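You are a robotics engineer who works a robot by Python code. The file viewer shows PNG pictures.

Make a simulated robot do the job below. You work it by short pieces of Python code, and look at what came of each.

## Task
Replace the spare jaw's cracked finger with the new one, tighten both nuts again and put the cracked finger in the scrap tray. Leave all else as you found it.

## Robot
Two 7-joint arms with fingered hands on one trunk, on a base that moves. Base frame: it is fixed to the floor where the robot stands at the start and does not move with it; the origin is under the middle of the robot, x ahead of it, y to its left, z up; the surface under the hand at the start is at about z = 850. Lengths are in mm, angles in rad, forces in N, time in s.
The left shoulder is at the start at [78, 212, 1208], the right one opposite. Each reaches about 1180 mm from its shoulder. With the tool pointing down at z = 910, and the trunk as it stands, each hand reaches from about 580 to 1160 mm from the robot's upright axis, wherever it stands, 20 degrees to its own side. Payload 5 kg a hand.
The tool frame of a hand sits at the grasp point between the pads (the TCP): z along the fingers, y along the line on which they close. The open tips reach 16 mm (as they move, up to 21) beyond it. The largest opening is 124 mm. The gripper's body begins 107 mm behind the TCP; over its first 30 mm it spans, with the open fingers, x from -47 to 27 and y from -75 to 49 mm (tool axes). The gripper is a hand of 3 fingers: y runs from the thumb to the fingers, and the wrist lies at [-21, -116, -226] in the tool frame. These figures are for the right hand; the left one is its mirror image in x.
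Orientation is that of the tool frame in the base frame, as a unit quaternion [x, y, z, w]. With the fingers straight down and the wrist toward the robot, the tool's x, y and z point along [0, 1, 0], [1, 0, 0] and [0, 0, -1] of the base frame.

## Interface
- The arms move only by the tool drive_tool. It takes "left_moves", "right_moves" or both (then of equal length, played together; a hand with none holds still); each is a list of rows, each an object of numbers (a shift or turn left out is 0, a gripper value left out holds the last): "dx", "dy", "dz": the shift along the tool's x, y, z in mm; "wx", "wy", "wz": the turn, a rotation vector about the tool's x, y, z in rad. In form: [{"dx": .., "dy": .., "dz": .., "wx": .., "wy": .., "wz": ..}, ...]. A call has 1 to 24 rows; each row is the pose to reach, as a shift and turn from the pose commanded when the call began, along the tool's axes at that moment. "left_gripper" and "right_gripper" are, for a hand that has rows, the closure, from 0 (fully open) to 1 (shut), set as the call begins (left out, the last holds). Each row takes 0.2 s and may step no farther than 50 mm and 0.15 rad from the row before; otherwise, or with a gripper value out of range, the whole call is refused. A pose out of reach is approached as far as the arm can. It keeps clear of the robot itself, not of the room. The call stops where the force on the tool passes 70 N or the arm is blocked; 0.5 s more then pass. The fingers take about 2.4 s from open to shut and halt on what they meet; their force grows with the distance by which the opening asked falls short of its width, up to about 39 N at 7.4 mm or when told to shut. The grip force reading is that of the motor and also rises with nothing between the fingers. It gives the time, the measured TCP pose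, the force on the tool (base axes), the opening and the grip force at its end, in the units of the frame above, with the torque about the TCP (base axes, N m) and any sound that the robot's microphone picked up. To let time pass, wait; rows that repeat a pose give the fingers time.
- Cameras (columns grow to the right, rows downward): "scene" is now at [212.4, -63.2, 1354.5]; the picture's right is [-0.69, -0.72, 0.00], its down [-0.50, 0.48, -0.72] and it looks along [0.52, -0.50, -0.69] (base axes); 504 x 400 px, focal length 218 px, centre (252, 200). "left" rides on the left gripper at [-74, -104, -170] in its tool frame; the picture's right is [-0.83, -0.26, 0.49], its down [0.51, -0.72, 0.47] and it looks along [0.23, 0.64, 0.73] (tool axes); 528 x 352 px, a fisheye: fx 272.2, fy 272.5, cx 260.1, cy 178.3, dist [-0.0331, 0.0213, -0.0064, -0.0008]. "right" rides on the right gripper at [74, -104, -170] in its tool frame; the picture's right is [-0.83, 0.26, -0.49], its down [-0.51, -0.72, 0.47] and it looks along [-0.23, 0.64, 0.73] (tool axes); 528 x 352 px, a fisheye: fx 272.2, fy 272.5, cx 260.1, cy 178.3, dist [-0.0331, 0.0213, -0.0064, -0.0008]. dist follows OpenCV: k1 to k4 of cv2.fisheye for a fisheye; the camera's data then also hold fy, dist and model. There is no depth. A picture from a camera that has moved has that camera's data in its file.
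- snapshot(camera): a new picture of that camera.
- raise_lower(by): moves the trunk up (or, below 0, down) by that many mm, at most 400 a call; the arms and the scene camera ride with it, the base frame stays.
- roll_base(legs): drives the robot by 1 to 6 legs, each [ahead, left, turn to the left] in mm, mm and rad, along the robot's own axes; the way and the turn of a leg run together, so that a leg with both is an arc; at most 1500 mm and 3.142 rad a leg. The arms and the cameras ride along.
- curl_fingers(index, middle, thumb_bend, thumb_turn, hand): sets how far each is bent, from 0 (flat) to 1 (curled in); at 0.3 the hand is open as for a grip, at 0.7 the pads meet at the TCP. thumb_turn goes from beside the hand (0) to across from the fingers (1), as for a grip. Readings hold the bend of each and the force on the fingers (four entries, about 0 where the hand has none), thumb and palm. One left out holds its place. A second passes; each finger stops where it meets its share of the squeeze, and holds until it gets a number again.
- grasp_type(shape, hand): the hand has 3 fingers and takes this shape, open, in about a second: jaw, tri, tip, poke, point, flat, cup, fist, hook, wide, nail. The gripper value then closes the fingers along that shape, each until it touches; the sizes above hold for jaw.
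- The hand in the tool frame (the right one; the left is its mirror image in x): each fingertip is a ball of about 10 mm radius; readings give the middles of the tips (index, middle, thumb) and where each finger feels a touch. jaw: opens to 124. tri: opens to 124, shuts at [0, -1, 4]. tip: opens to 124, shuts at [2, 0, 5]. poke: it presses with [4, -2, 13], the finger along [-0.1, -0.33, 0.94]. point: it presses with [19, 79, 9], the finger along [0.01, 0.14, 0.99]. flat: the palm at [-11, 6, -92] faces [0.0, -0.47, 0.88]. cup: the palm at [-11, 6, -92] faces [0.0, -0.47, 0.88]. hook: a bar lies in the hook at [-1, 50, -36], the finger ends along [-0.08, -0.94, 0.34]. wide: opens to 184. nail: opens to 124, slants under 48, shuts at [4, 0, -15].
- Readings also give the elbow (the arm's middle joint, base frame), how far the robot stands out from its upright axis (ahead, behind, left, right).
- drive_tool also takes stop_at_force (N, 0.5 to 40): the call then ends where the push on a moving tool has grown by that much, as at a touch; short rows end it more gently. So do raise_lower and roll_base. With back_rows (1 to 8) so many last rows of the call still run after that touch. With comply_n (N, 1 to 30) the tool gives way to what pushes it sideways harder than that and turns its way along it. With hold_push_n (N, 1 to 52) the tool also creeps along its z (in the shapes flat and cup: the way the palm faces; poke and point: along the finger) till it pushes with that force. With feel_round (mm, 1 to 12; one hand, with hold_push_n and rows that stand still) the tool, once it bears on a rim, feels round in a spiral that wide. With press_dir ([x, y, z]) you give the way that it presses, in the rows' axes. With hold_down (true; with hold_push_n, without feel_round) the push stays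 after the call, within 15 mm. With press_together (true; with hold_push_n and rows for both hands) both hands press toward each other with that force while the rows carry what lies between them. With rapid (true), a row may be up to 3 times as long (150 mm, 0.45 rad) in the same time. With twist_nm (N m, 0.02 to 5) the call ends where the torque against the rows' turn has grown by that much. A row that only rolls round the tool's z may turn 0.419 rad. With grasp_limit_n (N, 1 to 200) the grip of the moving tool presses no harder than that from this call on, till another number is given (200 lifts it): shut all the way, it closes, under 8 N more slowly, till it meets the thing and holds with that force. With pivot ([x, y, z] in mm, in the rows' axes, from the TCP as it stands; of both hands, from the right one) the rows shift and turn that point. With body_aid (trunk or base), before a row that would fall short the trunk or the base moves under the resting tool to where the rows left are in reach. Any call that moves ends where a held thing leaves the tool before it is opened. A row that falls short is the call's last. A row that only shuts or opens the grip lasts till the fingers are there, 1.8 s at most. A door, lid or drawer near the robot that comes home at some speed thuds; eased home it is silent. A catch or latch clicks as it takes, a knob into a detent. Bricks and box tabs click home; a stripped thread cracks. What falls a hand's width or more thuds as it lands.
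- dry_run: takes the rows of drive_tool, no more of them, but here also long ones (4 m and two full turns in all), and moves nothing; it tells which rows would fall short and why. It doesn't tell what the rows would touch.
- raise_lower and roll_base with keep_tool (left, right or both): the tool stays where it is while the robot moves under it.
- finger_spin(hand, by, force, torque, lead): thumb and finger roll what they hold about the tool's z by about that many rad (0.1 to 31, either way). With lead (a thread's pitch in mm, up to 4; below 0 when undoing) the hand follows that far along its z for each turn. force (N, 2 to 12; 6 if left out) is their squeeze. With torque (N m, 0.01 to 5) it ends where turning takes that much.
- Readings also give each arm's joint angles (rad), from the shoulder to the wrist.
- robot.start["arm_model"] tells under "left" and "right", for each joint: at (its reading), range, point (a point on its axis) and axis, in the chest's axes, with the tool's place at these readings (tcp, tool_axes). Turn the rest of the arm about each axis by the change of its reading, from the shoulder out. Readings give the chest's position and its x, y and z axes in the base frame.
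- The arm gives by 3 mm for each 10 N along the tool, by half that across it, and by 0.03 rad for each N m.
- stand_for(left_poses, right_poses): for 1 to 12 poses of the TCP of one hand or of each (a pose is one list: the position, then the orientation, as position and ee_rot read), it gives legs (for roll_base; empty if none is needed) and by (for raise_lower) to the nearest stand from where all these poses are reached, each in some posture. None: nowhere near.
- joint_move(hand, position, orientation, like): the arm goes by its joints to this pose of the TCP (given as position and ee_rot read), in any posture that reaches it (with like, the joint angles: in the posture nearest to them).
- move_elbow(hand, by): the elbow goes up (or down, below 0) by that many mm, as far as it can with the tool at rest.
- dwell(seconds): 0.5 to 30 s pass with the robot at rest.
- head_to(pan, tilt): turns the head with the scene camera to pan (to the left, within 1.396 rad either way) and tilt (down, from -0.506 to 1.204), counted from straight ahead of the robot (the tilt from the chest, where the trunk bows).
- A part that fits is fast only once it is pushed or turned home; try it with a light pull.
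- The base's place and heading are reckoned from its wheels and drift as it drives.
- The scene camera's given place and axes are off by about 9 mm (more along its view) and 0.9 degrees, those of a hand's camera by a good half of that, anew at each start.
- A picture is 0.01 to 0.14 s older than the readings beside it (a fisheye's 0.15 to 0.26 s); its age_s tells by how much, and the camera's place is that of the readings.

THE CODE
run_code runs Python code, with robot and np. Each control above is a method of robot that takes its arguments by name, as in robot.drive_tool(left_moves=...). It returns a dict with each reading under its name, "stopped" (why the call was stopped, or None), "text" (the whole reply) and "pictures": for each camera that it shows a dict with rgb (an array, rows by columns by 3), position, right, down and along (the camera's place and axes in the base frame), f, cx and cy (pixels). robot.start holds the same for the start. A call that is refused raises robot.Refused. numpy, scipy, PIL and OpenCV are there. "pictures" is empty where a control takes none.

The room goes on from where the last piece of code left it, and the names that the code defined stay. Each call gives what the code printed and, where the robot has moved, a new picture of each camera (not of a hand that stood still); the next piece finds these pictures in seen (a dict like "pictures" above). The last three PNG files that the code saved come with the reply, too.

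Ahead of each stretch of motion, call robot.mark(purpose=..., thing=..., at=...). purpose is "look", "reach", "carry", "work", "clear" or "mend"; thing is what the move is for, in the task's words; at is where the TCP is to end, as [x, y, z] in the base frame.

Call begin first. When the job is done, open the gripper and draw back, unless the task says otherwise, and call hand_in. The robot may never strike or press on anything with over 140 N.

Request:
begin()

```text
The code runs in /workdir/runs/start0.
t: 0.0
left_position: [649.7, -72.6, 1030.6]
left_ee_rot: [0.707, 0.707, 0.0, 0.0]
left_ft_force: [-0.5, -0.5, 0.8]
left_wrist_torque: [-0.01, 0.02, -0.02]
left_width: 123.6
left_grasp_force: 0.1
left_shape: jaw
left_bend: [0.3, 0.3, 0.3, 0.97]
left_finger forces: [0.0, 0.0, 0.1, 0.0, 0.0, 0.0]
left_fingertips: [[-9.1, 71.1, 3.8], [16.9, 72.1, 5.6], [0.0, -72.3, 1.5]]
left_joint angles: [1.665, 0.316, -1.018, 2.079, 0.658, -2.011, 1.244]
left_elbow: [510.4, 328.3, 1035.0]
right_position: [402.1, -564.0, 1027.3]
right_ee_rot: [0.707, 0.707, 0.001, 0.001]
right_ft_force: [0.1, -0.4, 0.4]
right_wrist_torque: [0.01, 0.0, 0.0]
right_width: 123.8
right_grasp_force: 0.1
right_shape: jaw
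right_bend: [0.3, 0.3, 0.3, 0.97]
right_finger forces: [0.0, 0.0, 0.0, 0.1, 0.1, 0.0]
right_fingertips: [[8.8, 71.5, 4.3], [-15.9, 70.8, 5.0], [-0.5, -71.7, 1.3]]
right_joint angles: [0.756, 2.56, -0.979, 2.33, 0.382, 0.126, 1.677]
right_elbow: [5.6, -499.4, 1583.7]
trunk travel left (down, up): [-403.0, 161.0]
robot x, y, heading: [0.5, 1.5, -0.002]
stands out: [745.0, 270.0, 415.0, 656.0]
chest position: [60.5, -0.2, 1217.4]
chest axes: [[0.8702, 0.0, -0.4926], [0.0, 1.0, 0.0], [0.4926, 0.0, 0.8702]]
head pan, tilt: [-0.761, 0.761]
at 0 s; pictures: scene, right, left
```

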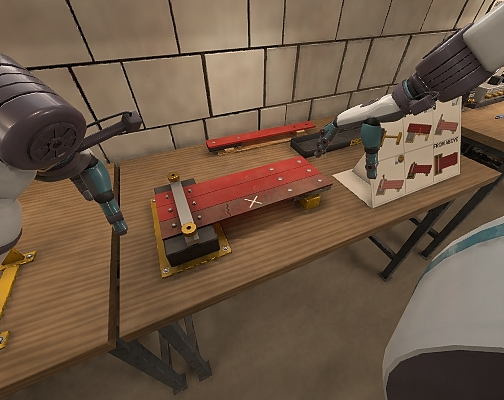

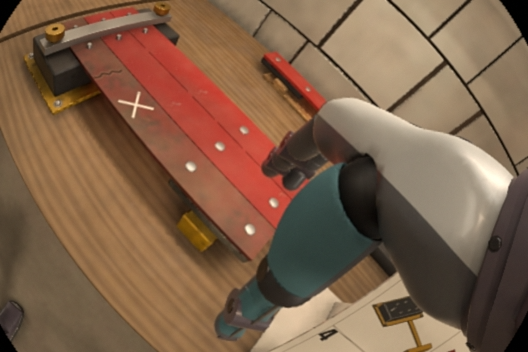

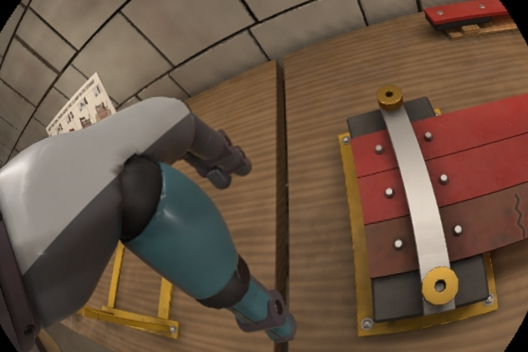

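```python
from PIL import Image
import numpy as np, cv2, json
S=robot.start
print(S.keys())
for k,v in S['pictures'].items():
    print(k,{a:(b if a!='rgb' else b.shape) for a,b in v.items()})
def up(p,name,box=None,s=3):
    im=Image.fromarray(p['rgb'])
    if box: im=im.crop(box)
    im=im.resize((int(im.width*s),int(im.height*s)),Image.LANCZOS); im.save(name)
up(S['pictures']['scene'],'a.png',None,3)
up(S['pictures']['scene'],'b.png',(320,80,490,220),8)
up(S['pictures']['scene'],'c.png',(130,110,350,290),6)
print(S['arm_model'])
```

```text
dict_keys(['stopped', 'text', 't', 'left_position', 'left_ee_rot', 'left_ft_force', 'left_wrist_torque', 'left_width', 'left_grasp_force', 'left_shape', 'left_bend', 'left_finger forces', 'left_fingertips', 'left_joint angles', 'left_elbow', 'right_position', 'right_ee_rot', 'right_ft_force', 'right_wrist_torque', 'right_width', 'right_grasp_force', 'right_shape', 'right_bend', 'right_finger forces', 'right_fingertips', 'right_joint angles', 'right_elbow', 'trunk travel left (down, up)', 'robot x, y, heading', 'stands out', 'chest position', 'chest axes', 'head pan, tilt', 'pictures', 'arm_model'])
scene {'position': array([ 212.4,  -63.2, 1354.5]), 'right': array([-0.6893, -0.7245,  0.    ]), 'down': array([-0.4994,  0.4751, -0.7245]), 'along': array([ 0.5249, -0.4994, -0.6892]), 'f': 217.8, 'cx': 252.0, 'cy': 200.0, 'age_s': 0.048, 'rgb': (400, 504, 3)}
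right {'position': array([ 297.5, -490.8, 1196.6]), 'right': array([ 0.2602, -0.8302,  0.4929]), 'down': array([-0.721 , -0.5066, -0.4727]), 'along': array([ 0.6421, -0.2323, -0.7305]), 'f': 272.2, 'cx': 260.1, 'cy': 178.3, 'fy': 272.5, 'dist': array([-0.0331,  0.0213, -0.0064, -0.0008]), 'model': 'fisheye', 'age_s': 0.234, 'rgb': (352, 528, 3)}
left {'position': array([ 547.1, -147.4, 1201.3]), 'right': array([-0.2619, -0.8297, -0.4929]), 'down': array([-0.7215,  0.5076, -0.4709]), 'along': array([ 0.6409,  0.2323, -0.7316]), 'f': 272.2, 'cx': 260.1, 'cy': 178.3, 'fy': 272.5, 'dist': array([-0.0331,  0.0213, -0.0064, -0.0008]), 'model': 'fisheye', 'age_s': 0.237, 'rgb': (352, 528, 3)}
{'left': {'at': [1.66435, 0.31503, -1.01735, 2.07921, 0.65747, -2.0101, 1.24477], 'range': [[-1.15192, 2.96706], [-0.40143, 2.56563], [-2.56563, 2.56563], [0.03491, 2.51327], [-2.86234, 2.86234], [-2.00713, 2.00713], [-3.00197, 3.00197]], 'point': [[20.0, 127.9, 0.0], [20.0, 211.7, 0.0], [155.8, 256.2, 12.7], [480.5, 330.9, 62.1], [475.2, 205.3, 136.0], [392.8, -52.1, 266.8], [443.2, -52.1, 244.8]], 'axis': [[0.0, -1.0, 0.0], [-0.0934, 0.0, 0.9956], [-0.9466, -0.3099, -0.0888], [0.2416, -0.4997, -0.8318], [0.2744, 0.8574, -0.4354], [-0.3775, -0.3203, -0.8688], [-0.9172, -0.0001, 0.3985]], 'slides': [False, False, False, False, False, False, False], 'tcp': [604.6, -73.5, 127.6], 'tool_axes': [[-0.0001, 1.0, 0.0], [0.8702, 0.0001, 0.4926], [0.4926, 0.0, -0.8702]]}, 'right': {'at': [0.75503, 2.55987, -0.97843, 2.32932, 0.38223, 0.12601, 1.67761], 'range': [[-1.15192, 2.96706], [-0.40143, 2.56563], [-2.56563, 2.56563], [0.03491, 2.51327], [-2.86234, 2.86234], [-2.00713, 2.00713], [-3.00197, 3.00197]], 'point': [[20.0, -128.0, 0.0], [20.0, -211.7, 0.0], [-62.2, -290.6, 87.3], [-228.1, -499.5, 292.9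], [-95.9, -548.7, 256.0], [179.1, -586.2, 141.4], [229.6, -586.2, 119.6]], 'axis': [[0.0, -1.0, 0.0], [-0.7282, 0.0, -0.6853], [-0.5726, -0.5495, 0.6084], [0.3939, 0.4665, 0.792], [0.9158, -0.1252, -0.3818], [0.3949, 0.1061, 0.9126], [0.9178, -0.0001, -0.3972]], 'slides': [False, False, False, False, False, False, False], 'tcp': [391.2, -564.9, 2.5], 'tool_axes': [[0.0003, 1.0, 0.0004], [0.8695, -0.0005, 0.4939], [0.4939, 0.0002, -0.8695]]}}
at 0 s; pictures: a.png, b.png, c.png
```

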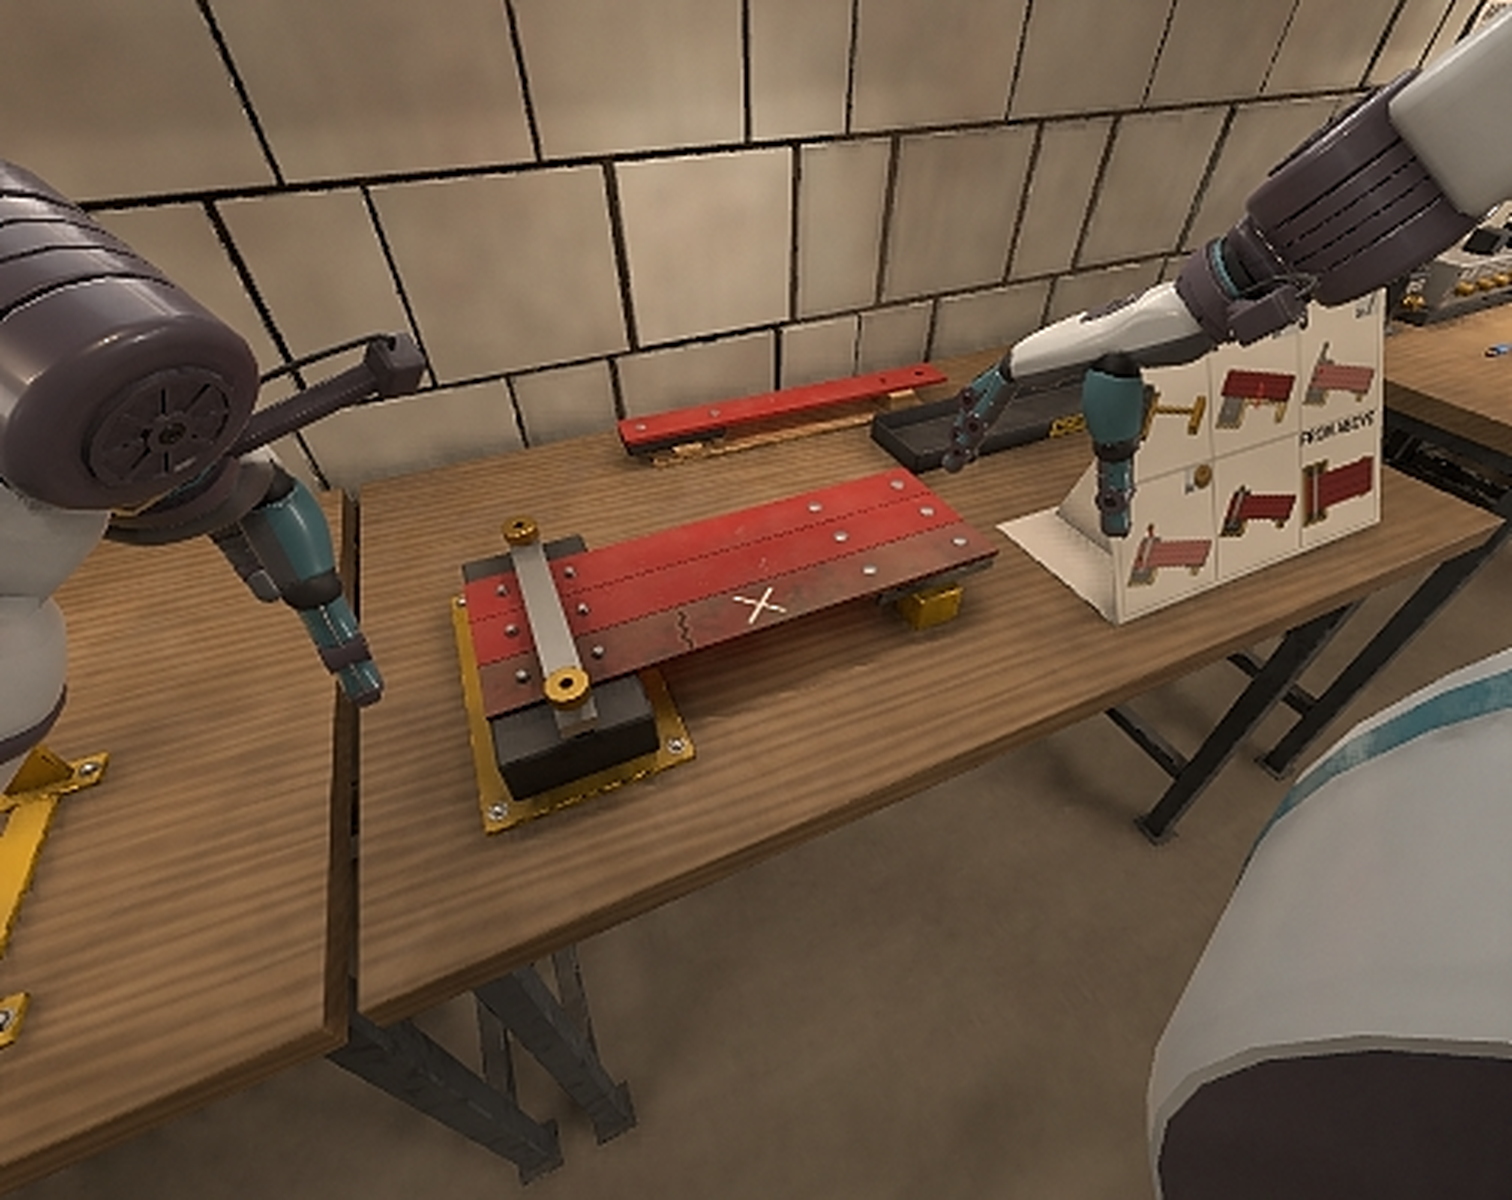

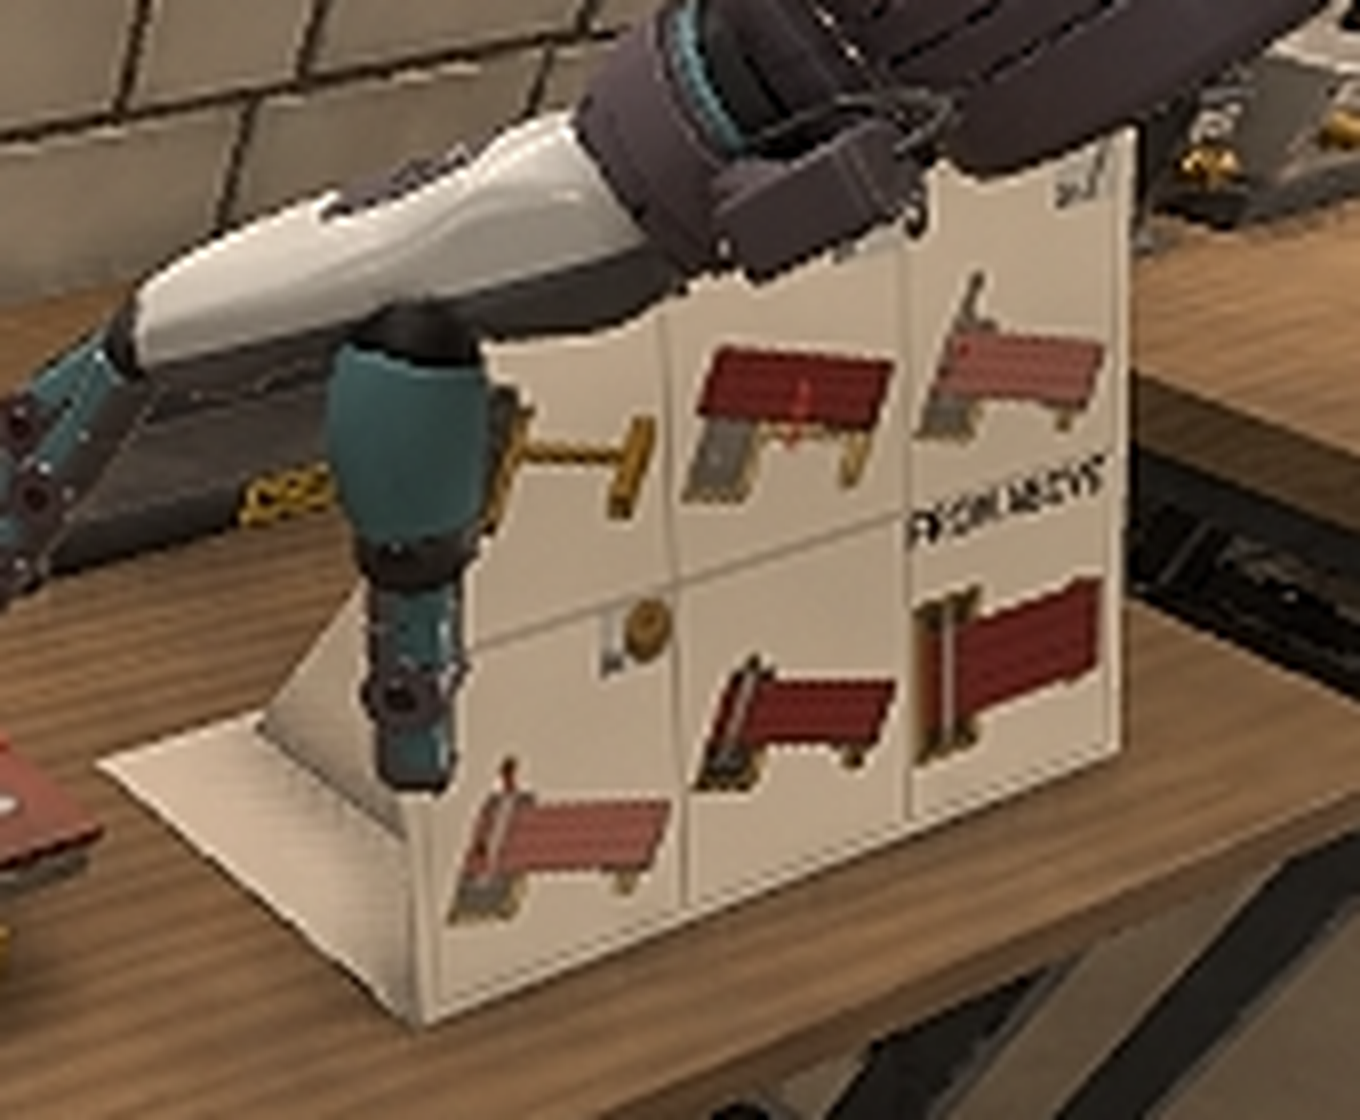

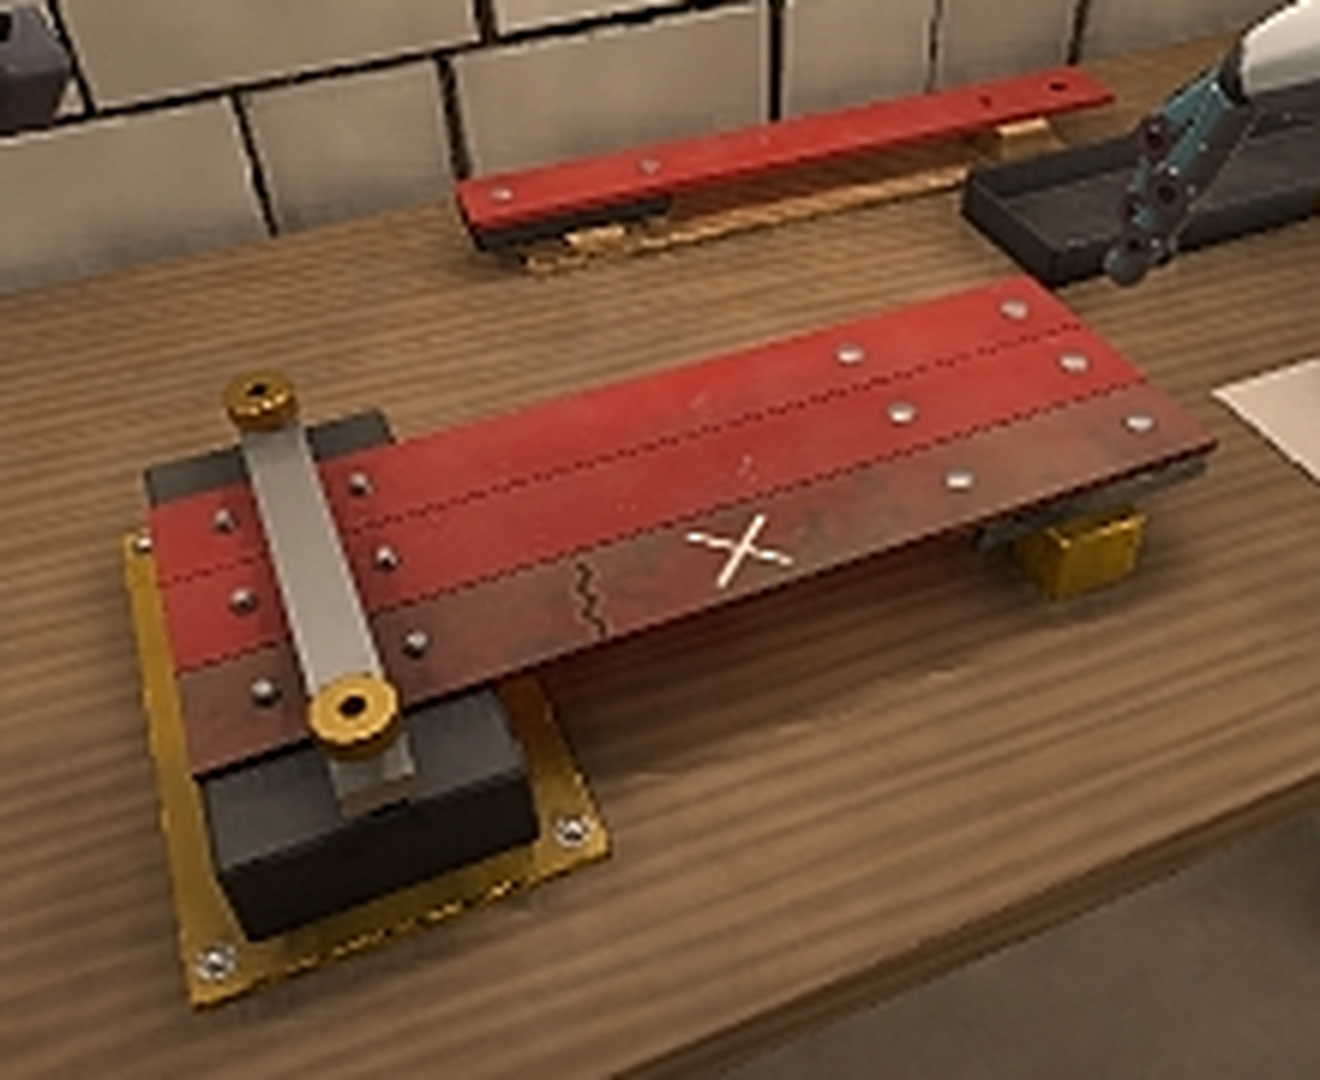

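```python
up(S['pictures']['left'],'a.png',(300,0,528,352),4)
up(S['pictures']['right'],'b.png',(0,0,340,300),4)
up(S['pictures']['left'],'c.png',(0,40,260,352),4)
```

```text
at 0 s; pictures: a.png, b.png, c.png
```

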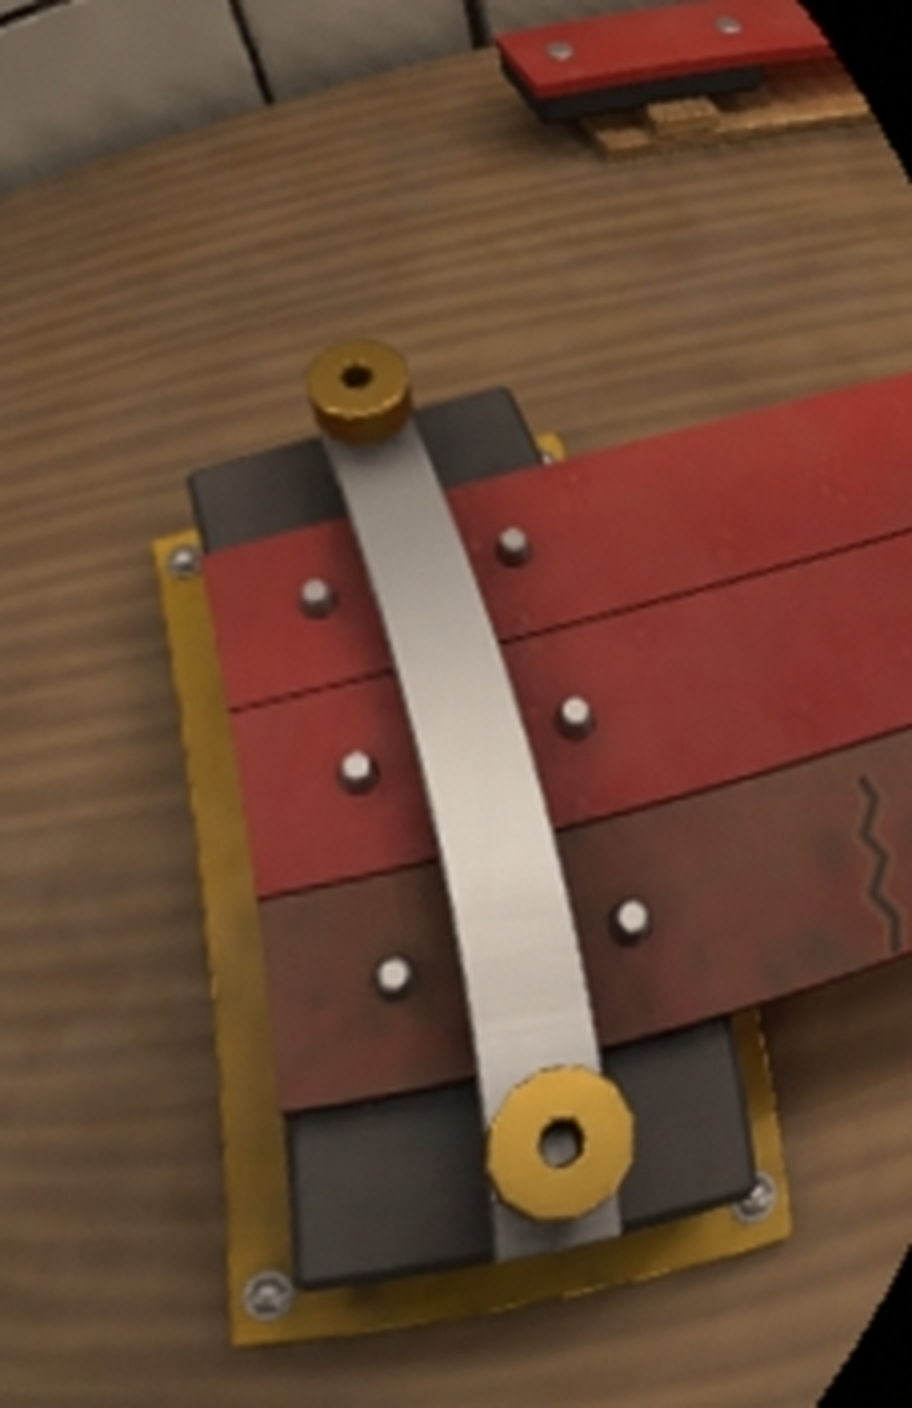

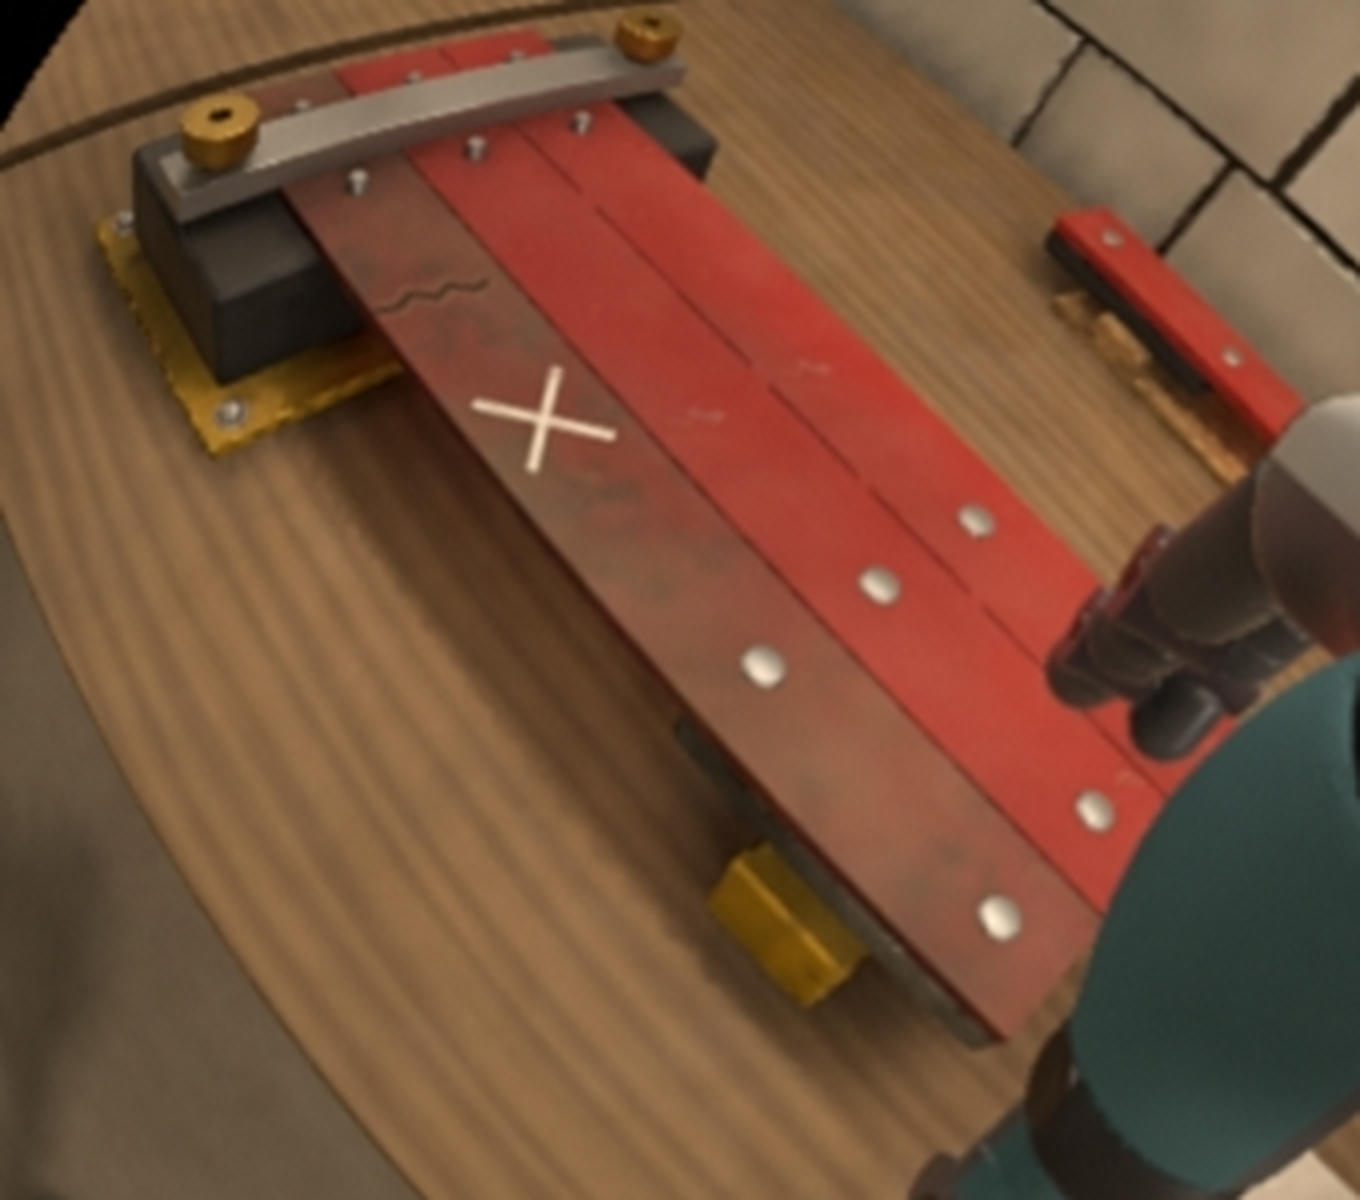

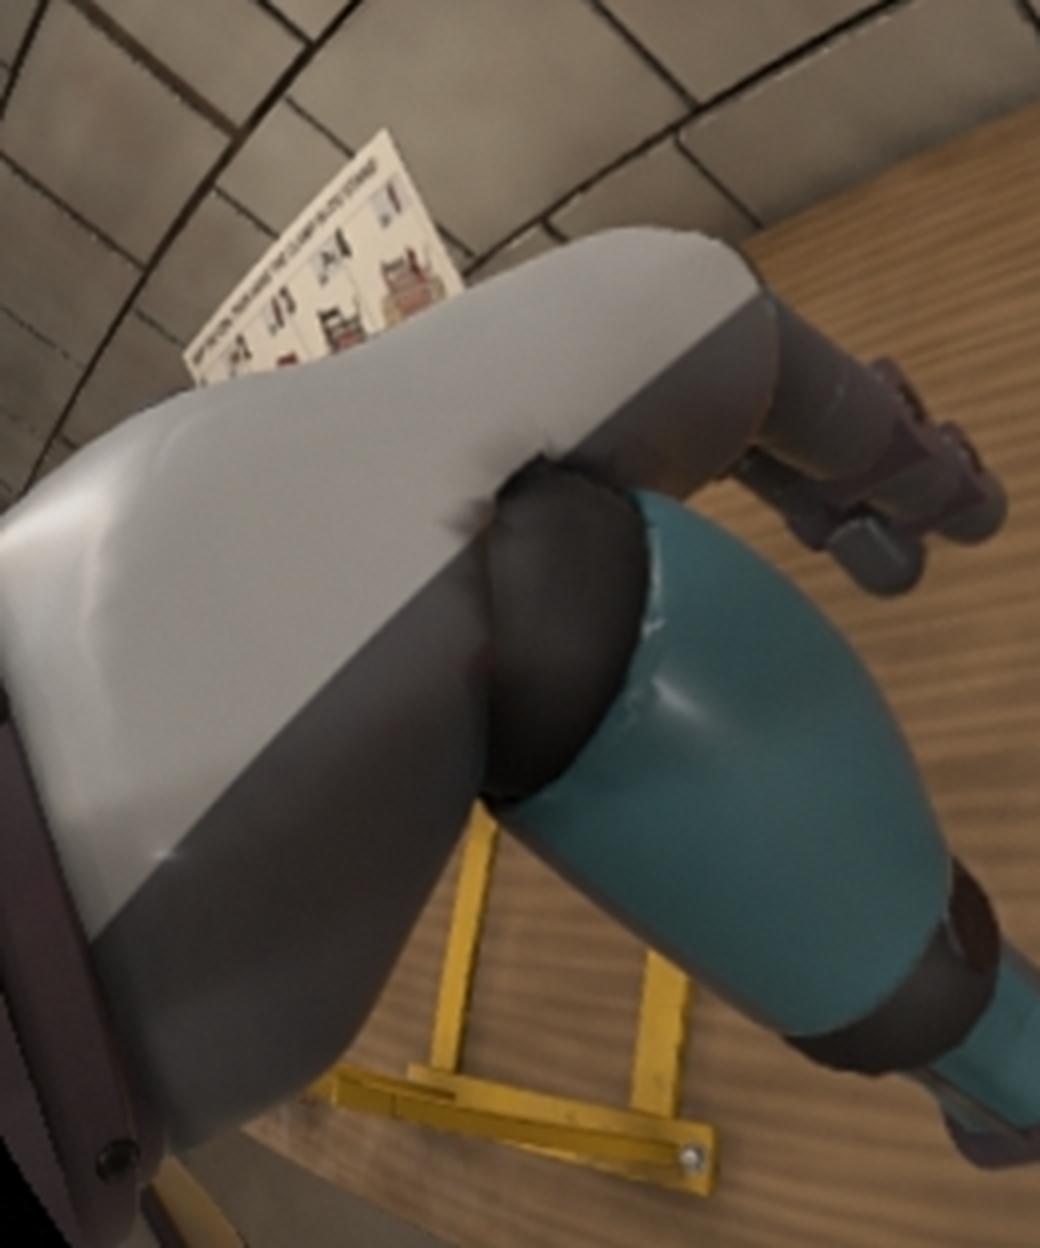

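```python
from scipy.spatial.transform import Rotation as Rot
from scipy.optimize import least_squares
def camR(p): return np.array([p['right'],p['down'],p['along']]).T
def ray(p,u,v):
    if p.get('model')=='fisheye':
        K=np.array([[p['f'],0,p['cx']],[0,p['fy'],p['cy']],[0,0,1.]])
        xy=cv2.fisheye.undistortPoints(np.array([[[u,v]]],float),K,np.array(p['dist'],float))[0,0]
    else: xy=np.array([(u-p['cx'])/p['f'],(v-p['cy'])/p['f']])
    d=camR(p)@np.array([xy[0],xy[1],1.]); return np.array(p['position'],float),d/np.linalg.norm(d)
def proj(p,X):
    X=np.atleast_2d(np.array(X,float)); c=(X-p['position'])@camR(p)
    if p.get('model')=='fisheye':
        r=np.hypot(c[:,0],c[:,1])+1e-12; th=np.arctan2(r,c[:,2]); k=p['dist']
        td=th*(1+k[0]*th**2+k[1]*th**4+k[2]*th**6+k[3]*th**8)
        return np.c_[p['cx']+p['f']*td*c[:,0]/r,p['cy']+p['fy']*td*c[:,1]/r]
    return np.c_[p['cx']+p['f']*c[:,0]/c[:,2],p['cy']+p['f']*c[:,1]/c[:,2]]
def onz(p,u,v,z):
    o,d=ray(p,u,v); return o+d*(z-o[2])/d[2]
def tri(obs):
    A=np.zeros((3,3));b=np.zeros(3)
    for p,u,v in obs:
        o,d=ray(p,u,v);M=np.eye(3)-np.outer(d,d);A+=M;b+=M@o
    X=np.linalg.solve(A,b)
    return X,[np.round(proj(p,X)[0]-[u,v],1) for p,u,v in obs]
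np.set_printoptions(precision=1,suppress=True)
P0=S['pictures'];sc,L0,R0=P0['scene'],P0['left'],P0['right']
def cs(x,y): return (sc,130+x/6-.5,110+y/6-.5)
def cl(x,y): return (L0,300+x/4-.5,y/4-.5)
def cr(x,y): return (R0,x/4-.5,y/4-.5)
F={'nutN':[cs(352,706),cl(561,1141),cr(220,115)],
'nutF':[cs(257,390),cl(356,376),cr(651,22)],
'pinN_R':[cs(416,640),cl(632,916),cr(358,177)],
'pinM_R':[cs(386,553),cl(575,711),cr(476,143)],
'pinF_R':[cs(358,481),cl(513,541),cr(582,118)],
'pinN_L':[cs(264,688),cl(393,973),cr(303,104)],
'pinM_L':[cs(242,597),cl(356,766),cr(414,76)],
'pinF_L':[cs(222,517),cl(315,592),cr(517,55)],
'rivN1':[cs(958,480),cr(764,665)],'rivN2':[cs(1139,423),cr(999,917)],
'rivM1':[cs(902,412),cr(880,585)],'rivM2':[cs(1073,362),cr(1094,811)],'rivF1':[cs(849,354),cr(976,521)],
'newriv1':[cs(501,194),cl(559,50),cr(1113,237)],'newriv2':[cs(650,165),cl(728,26),cr(1232,356)],
'screwNR':[cs(572,830),cl(753,1197),cr(231,412)],'screwNL':[cs(215,962),cl(268,1295),cr(124,222)],
'tipN':[cs(1217,443),cr(1005,1038)],'rootN':[cs(194,775),cl(282,1110)],'rootF':[cs(149,510),cl(205,555),cr(538,33)],
'plateNR':[cs(610,850),cl(793,1238),cr(213,453)],
}
for k,o in F.items(): print(k,*tri(o))
def s3(x,y,z): return onz(sc,x/3-.5,y/3-.5,z)
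for n,(x,y) in dict(edge1=(360,1012),edge2=(1500,520),back1=(360,490),back2=(940,360),tray1=(872,440),tray2=(922,472),card1=(998,526),card2=(1118,624),card3=(1382,522)).items(): print(n,s3(x,y,850))
```

```text
nutN [ 556.5 -183.3  951. ] [array([ 0.8, -0.5]), array([-2.5,  2.8]), array([ 0.9, -0.2])]
nutF [ 769.5 -259.4  952.3] [array([ 0.8, -0.6]), array([-1.3,  3.9]), array([ 1.3, -0.9])]
pinN_R [ 595.3 -232.6  922.1] [array([ 0.5, -0.6]), array([-1.6,  3.4]), array([ 1.2, -0.3])]
pinM_R [ 651.1 -252.8  922.9] [array([ 0.4, -0.4]), array([-1.1,  3.4]), array([ 1.4, -0.6])]
pinF_R [ 707.1 -272.3  922.5] [array([ 0.5, -0.6]), array([-1.1,  3.8]), array([ 1.3, -0.7])]
pinN_L [ 618.7 -170.1  920.9] [array([ 0.5, -0.9]), array([-2. ,  3.1]), array([0.8, 0.3])]
pinM_L [ 674.8 -190.2  921.1] [array([ 0.5, -0.8]), array([-1.8,  3.7]), array([ 1.1, -0.1])]
pinF_L [ 731.2 -210.4  921.3] [array([ 0.7, -0.8]), array([-1.6,  3.8]), array([ 1.2, -0.4])]
rivN1 [ 495.7 -487.8  924.2] [array([0.1, 0.1]), array([ 0.1, -0.2])]
rivN2 [ 454.7 -583.6  931.8] [array([0.1, 0.1]), array([ 0.2, -0.3])]
rivM1 [ 549.7 -507.5  925.2] [array([0.2, 0.4]), array([ 0.6, -0.8])]
rivM2 [ 509.9 -604.   930.2] [array([0.3, 0.4]), array([ 0.7, -1.1])]
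rivF1 [ 606.3 -527.5  923.1] [array([0.2, 0.5]), array([ 0.8, -0.9])]
newriv1 [ 933.7 -523.4  899.7] [array([ 0.3, -0.7]), array([0. , 2.7]), array([ 0.8, -0.8])]
newriv2 [ 889.8 -622.9  900.8] [array([ 0. , -0.3]), array([0.3, 2.2]), array([ 1.1, -0.9])]
screwNR [ 508.9 -243.5  857.5] [array([-0.1, -1.1]), array([-1.2,  2.6]), array([0.5, 0.9])]
screwNL [562.5 -97.5 852.7] [array([ 0.4, -1.2]), array([-2.3,  2.1]), array([0.3, 0.9])]
tipN [ 417.9 -595.9  934.3] [array([-0.1, -0.2]), array([-0.3,  0.5])]
rootN [ 606.7 -128.7  906.5] [array([ 1.1, -0.3]), array([-2.4,  0.5])]
rootF [ 775.4 -190.4  910.4] [array([ 0.8, -1. ]), array([-1.9,  3.2]), array([ 0.7, -0. ])]
plateNR [ 490.2 -250.4  854.8] [array([ 0., -1.]), array([-1.3,  1.9]), array([0.1, 0.9])]
edge1 [490.4  42.5 850. ]
edge2 [   47.2 -1227.5   850. ]
back1 [1130.7 -187.8  850. ]
back2 [  831.3 -1113.5   850. ]
tray1 [ 734.1 -798.8  850. ]
tray2 [ 628.8 -780.7  850. ]
card1 [ 486.4 -747.2  850. ]
card2 [ 302.4 -686.8  850. ]
card3 [  151.  -1112.1   850. ]
at 0 s; pictures: none, as the robot has not moved
```

```python
def show(p,name,box,s,pts=None,lines=None,gain=1.0,grid=0):
    x0,y0,x1,y1=box
    im=p['rgb'][y0:y1,x0:x1].astype(np.float32)
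    if gain!=1: im=255*(im/255)**(1/gain)
    im=cv2.resize(im,None,fx=s,fy=s,interpolation=cv2.INTER_CUBIC).clip(0,255).astype(np.uint8).copy()
    if pts is not None:
        for u,v in pts:
            c=(int(round((u-x0+.5)*s)),int(round((v-y0+.5)*s)))
            cv2.drawMarker(im,c,(0,255,0),cv2.MARKER_CROSS,9,1)
    if lines is not None:
        for l in lines:
            q=np.round((np.array(l)-[x0,y0]+.5)*s).astype(np.int32)
            cv2.polylines(im,[q],False,(0,255,255),1)
    if name: Image.fromarray(im).save(name)
    return im
show(L0,'a.png',(400,240,500,340),12,gain=1.3)
show(R0,'b.png',(15,0,185,120),8,gain=1.4)
show(R0,'c.png',(250,240,528,352),5,gain=1.2)
```

```text
at 0 s; pictures: a.png, b.png, c.png
```

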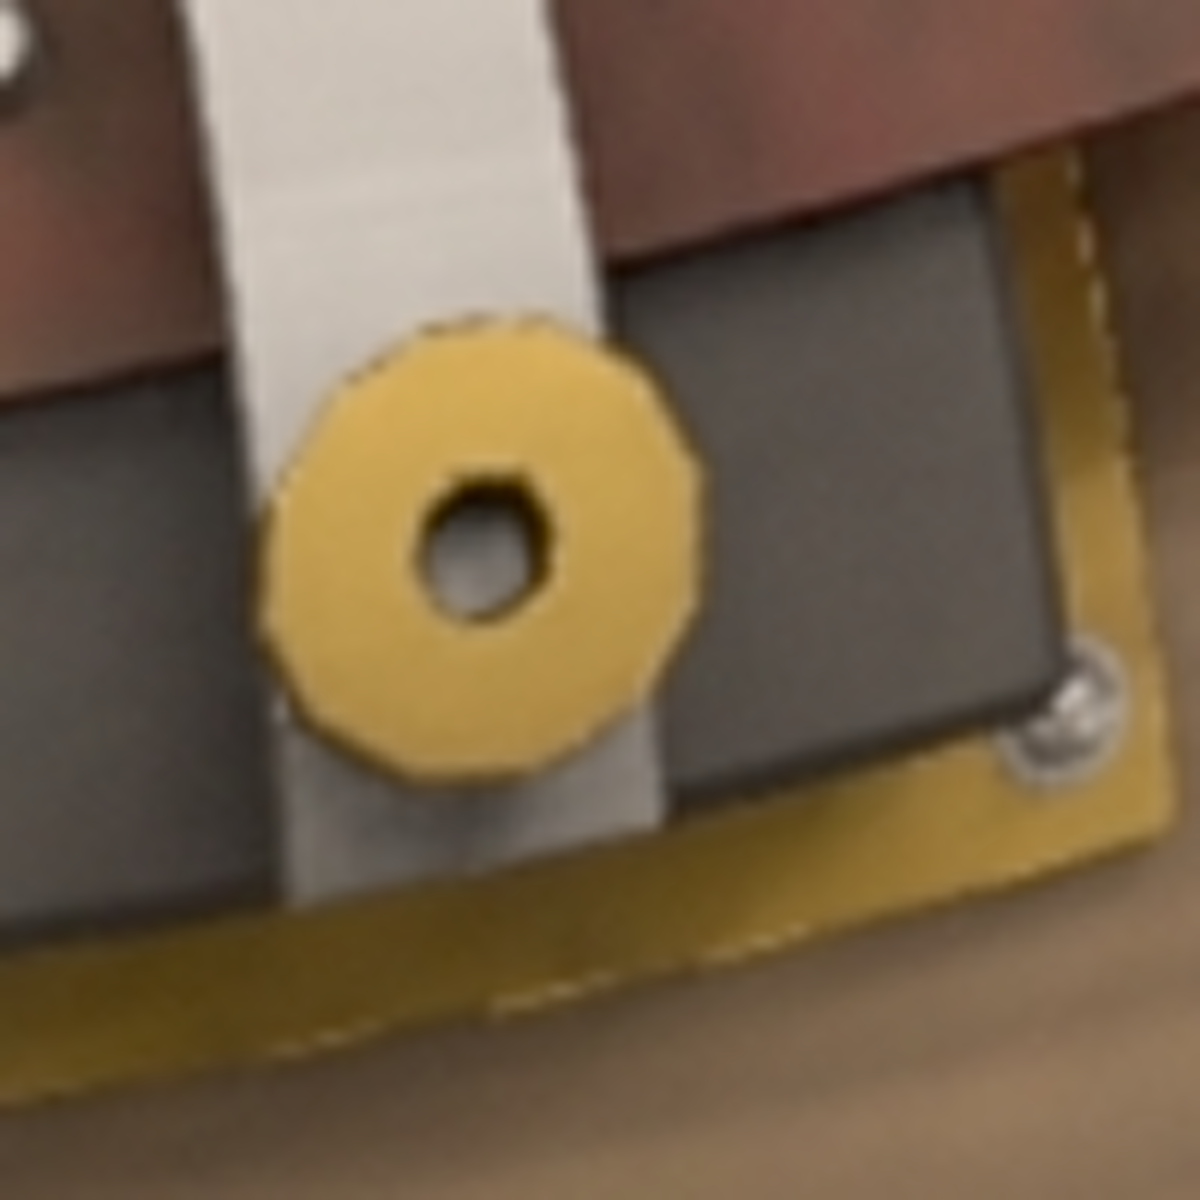

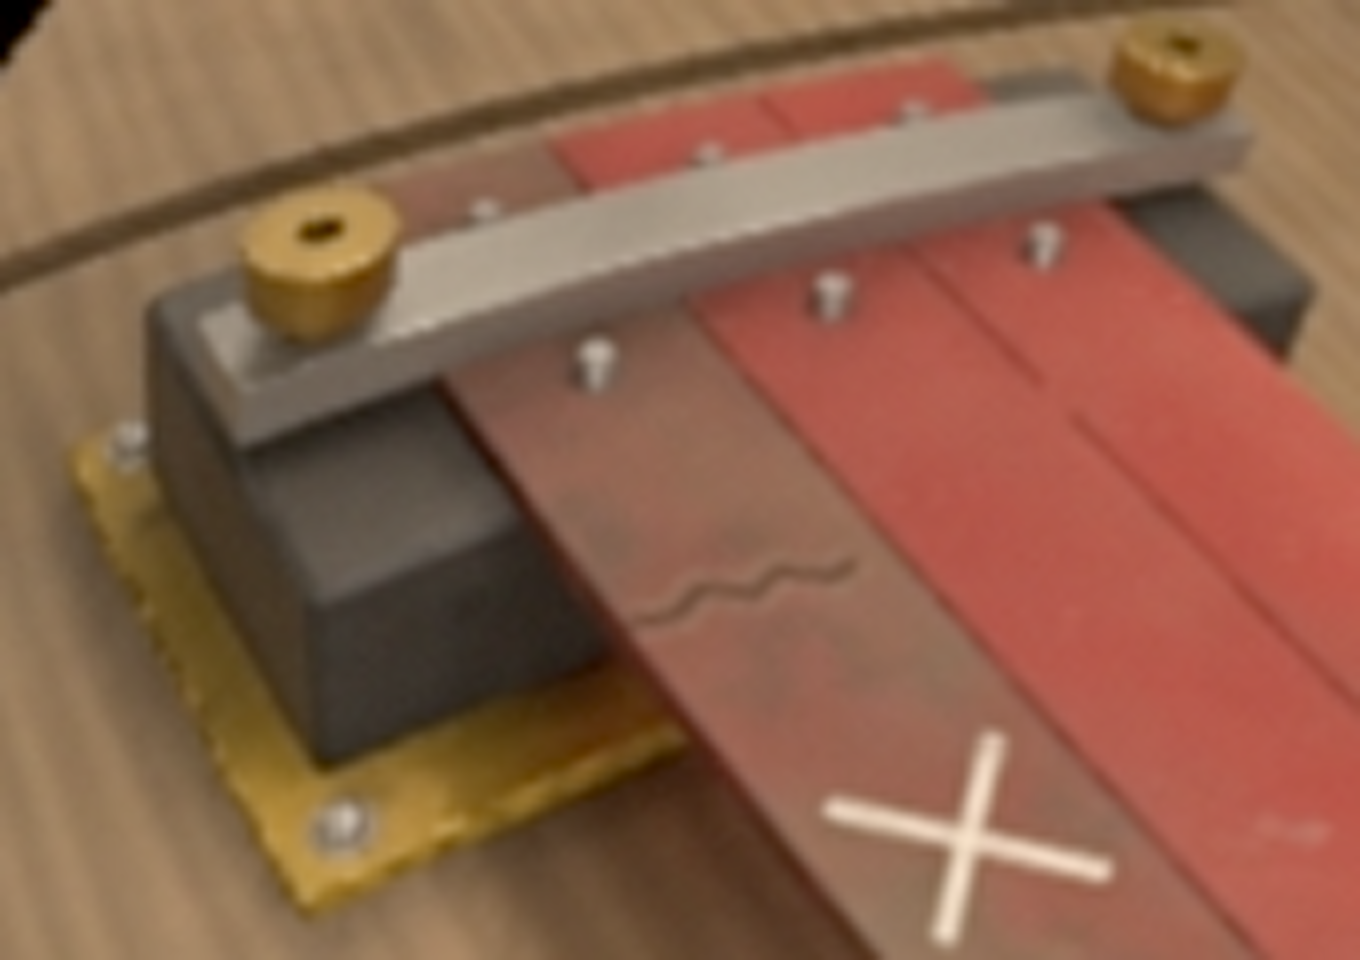

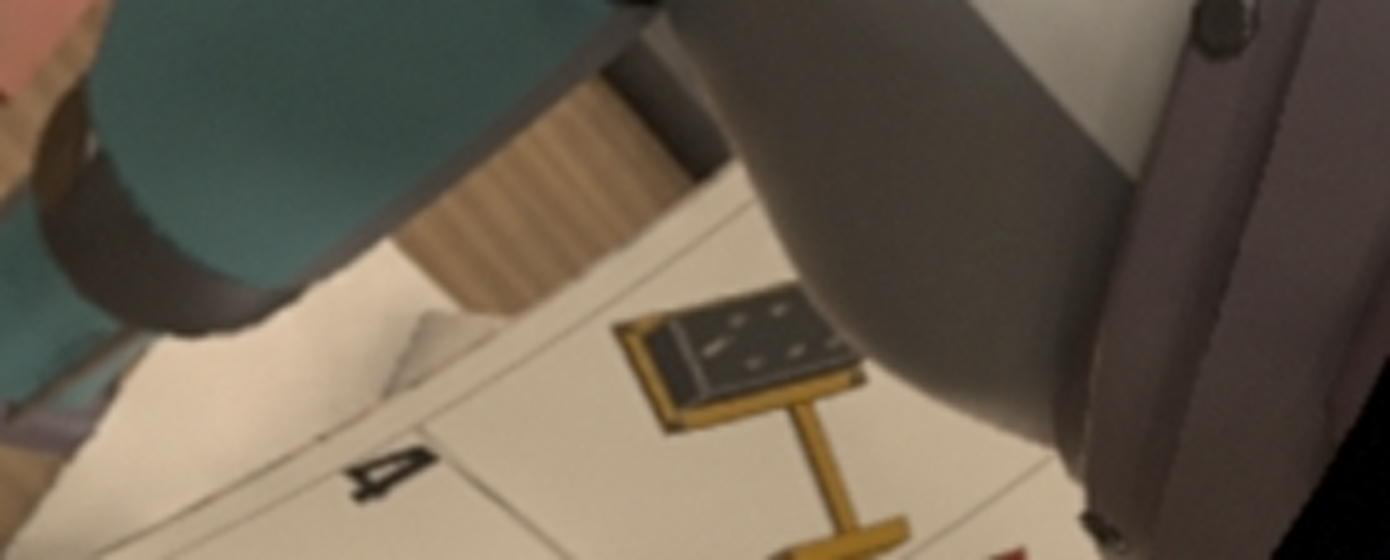

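```python
VIEWS={'sc0':('scene',sc),'L0':('left',L0),'R0':('right',R0)}
OBS=[]  # (view, point name, u, v, sigma)
idv={id(sc):'sc0',id(L0):'L0',id(R0):'R0'}
for k,o in F.items():
    for p,u,v in o: OBS.append((idv[id(p)],k,u,v,0.35))
def add(view,box,s,d,sig=0.3):
    for k,(x,y) in d.items():
        OBS.append((view,k,box[0]+x/s-.5,box[1]+y/s-.5,sig))
CORR={c:np.zeros(6) for c in('scene','left','right')}
def fix(p,cam,c=None):
    c=CORR[cam] if c is None else c
    R=camR(p); U_,_,Vt=np.linalg.svd(R); R=U_@Vt
    q=dict(p); R2=R@Rot.from_rotvec(c[3:]).as_matrix()
    q['position']=np.array(p['position'])+R@c[:3]; q['right'],q['down'],q['along']=R2.T
    return q
M=dict(x0=663.,y0=-221.,yaw=-0.344,Ln=113.,zn=950.,w=60.,p=33.,zp=921.,r1=-305.,r2=-410.,zr=915.,br=65.,bt=-435.,zt=913.,sa=128.,s1=-75.,s2=78.,zs=855.)
def jaw(m,a,b,z):
    c,s=np.cos(m['yaw']),np.sin(m['yaw']); return np.array([m['x0']+c*a-s*b,m['y0']+s*a+c*b,z])
def modelpts(m):
    D={'nutN':(-m['Ln'],0,m['zn']),'nutF':(m['Ln'],0,m['zn']),'rootN':(-1.5*m['w']+.3,m['br'],m['zt']),'rootF':(1.5*m['w']-.3,m['br'],m['zt']),'tipN':(-1.5*m['w']+.3,m['bt'],m['zt']),'tipF':(1.5*m['w']-.3,m['bt'],m['zt']),
    'rootNM':(-.5*m['w'],m['br'],m['zt']),'rootMF':(.5*m['w'],m['br'],m['zt']),
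    'screwNR':(-m['sa'],m['s1'],m['zs']),'screwNL':(-m['sa'],m['s2'],m['zs']),'screwFL':(m['sa'],m['s2'],m['zs'])}
    for k,n in zip((-1,0,1),'NMF'):
        D['pin%s_R'%n]=(k*m['w'],-m['p'],m['zp']);D['pin%s_L'%n]=(k*m['w'],m['p'],m['zp'])
        D['riv%s1'%n]=(k*m['w'],m['r1'],m['zr']);D['riv%s2'%n]=(k*m['w'],m['r2'],m['zr'])
    return {k:jaw(m,*v) for k,v in D.items()}
FREE={}
ZPRI={}
def bundle(verbose=True,extra=None):
    global M
    mp=modelpts(M)
    names=sorted({o[1] for o in OBS if o[1] not in mp})
    for n in names:
        if n not in FREE:
            FREE[n]=tri([(fix(VIEWS[o[0]][1],VIEWS[o[0]][0]),o[2],o[3]) for o in OBS if o[1]==n])[0]
    keys=list(M); cams=list(CORR)
    x0=np.r_[[M[k] for k in keys],np.concatenate([CORR[c] for c in cams]),np.concatenate([FREE[n] for n in names])]
    def unpack(x):
        m=dict(zip(keys,x[:len(keys)])); i=len(keys)
        cc={c:x[i+6*j:i+6*j+6] for j,c in enumerate(cams)}; i+=18
        fr={n:x[i+3*j:i+3*j+3] for j,n in enumerate(names)}
        return m,cc,fr
    def res(x,raw=False):
        m,cc,fr=unpack(x); pts=modelpts(m); pts.update(fr)
        vs={k:fix(p,c,cc[c]) for k,(c,p) in VIEWS.items()}
        r=[(proj(vs[o[0]],pts[o[1]])[0]-o[2:4])/(1 if raw else o[4]) for o in OBS]
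        if raw: return r
        r=list(np.concatenate(r))
        for c in cams:
            k=1 if c=='scene' else .55
            r+=list(cc[c][:3]/(np.array([4,4,7])*k))+list(cc[c][3:]/(0.009*k))
        r+=[(m[k]-M[k])/50 for k in keys]
        if extra: r+=list(extra(m,cc,pts))
        return np.array(r)
    s=least_squares(res,x0,loss='soft_l1',f_scale=2,x_scale='jac')
    m,cc,fr=unpack(s.x); cov=np.linalg.pinv(s.jac.T@s.jac); sd=np.sqrt(np.diag(cov))
    M=m; CORR.update(cc); FREE.update(fr)
    if verbose:
        print({k:(round(float(m[k]),4 if k=='yaw' else 1),round(float(sd[i]),3 if k=='yaw' else 1)) for i,k in enumerate(keys)})
        for c in cams: print(c,cc[c][:3],np.round(np.degrees(cc[c][3:]),2).tolist())
        r=res(s.x,True); print('rms',np.sqrt(np.mean(np.square(r))),[(o[0],o[1],np.round(e,1).tolist()) for o,e in zip(OBS,r) if np.hypot(*e)>0.9])
        for n in names: print(n,fr[n],toJ(fr[n]))
def toJ(X):
    c,s=np.cos(M['yaw']),np.sin(M['yaw']); d=np.array(X)[:2]-[M['x0'],M['y0']]
    return np.array([c*d[0]+s*d[1],-s*d[0]+c*d[1],X[2]])
def J(a,b,z): return jaw(M,a,b,z)
add('R0',(15,0),8,{'rootNM':(548,140),'rootMF':(760,96)},0.5)
add('L0',(300,0),4,{'rootNM':(259,899),'rootMF':(230,711),'screwFL':(184,560)},0.4)
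add('sc0',(130,110),6,{'rivF2':(1013,309),'tipF':(1025,274)},0.4)
bundle()
```

```text
{'x0': (661.0, 3.4), 'y0': (-221.9, 2.0), 'yaw': (-0.3514, 0.003), 'Ln': (112.0, 1.0), 'zn': (956.1, 3.4), 'w': (58.9, 0.6), 'p': (32.5, 0.3), 'zp': (926.6, 3.6), 'r1': (-305.5, 2.6), 'r2': (-413.4, 3.6), 'zr': (921.3, 3.6), 'br': (65.2, 0.6), 'bt': (-439.5, 3.9), 'zt': (920.7, 3.6), 'sa': (135.1, 1.2), 's1': (-71.4, 0.7), 's2': (79.6, 0.8), 'zs': (862.3, 4.0)}
scene [ 0.   3.2 13.8] [0.45, -0.19, 0.84]
left [-0.3  2.4  1.8] [-0.1, 0.17, 0.12]
right [ 3.3 -1.3 -2.9] [0.06, -0.05, 0.07]
rms 0.2523058666695039 [('R0', 'rootF', [-1.6, -0.9])]
newriv1 [ 931.8 -523.8  901.9] [ 358.2 -190.2  901.9]
newriv2 [ 888.7 -623.   901.9] [ 351.9 -298.2  901.9]
plateNR [ 490.9 -249.1  859.8] [-150.4  -84.1  859.8]
at 0 s; pictures: none, as the robot has not moved
```

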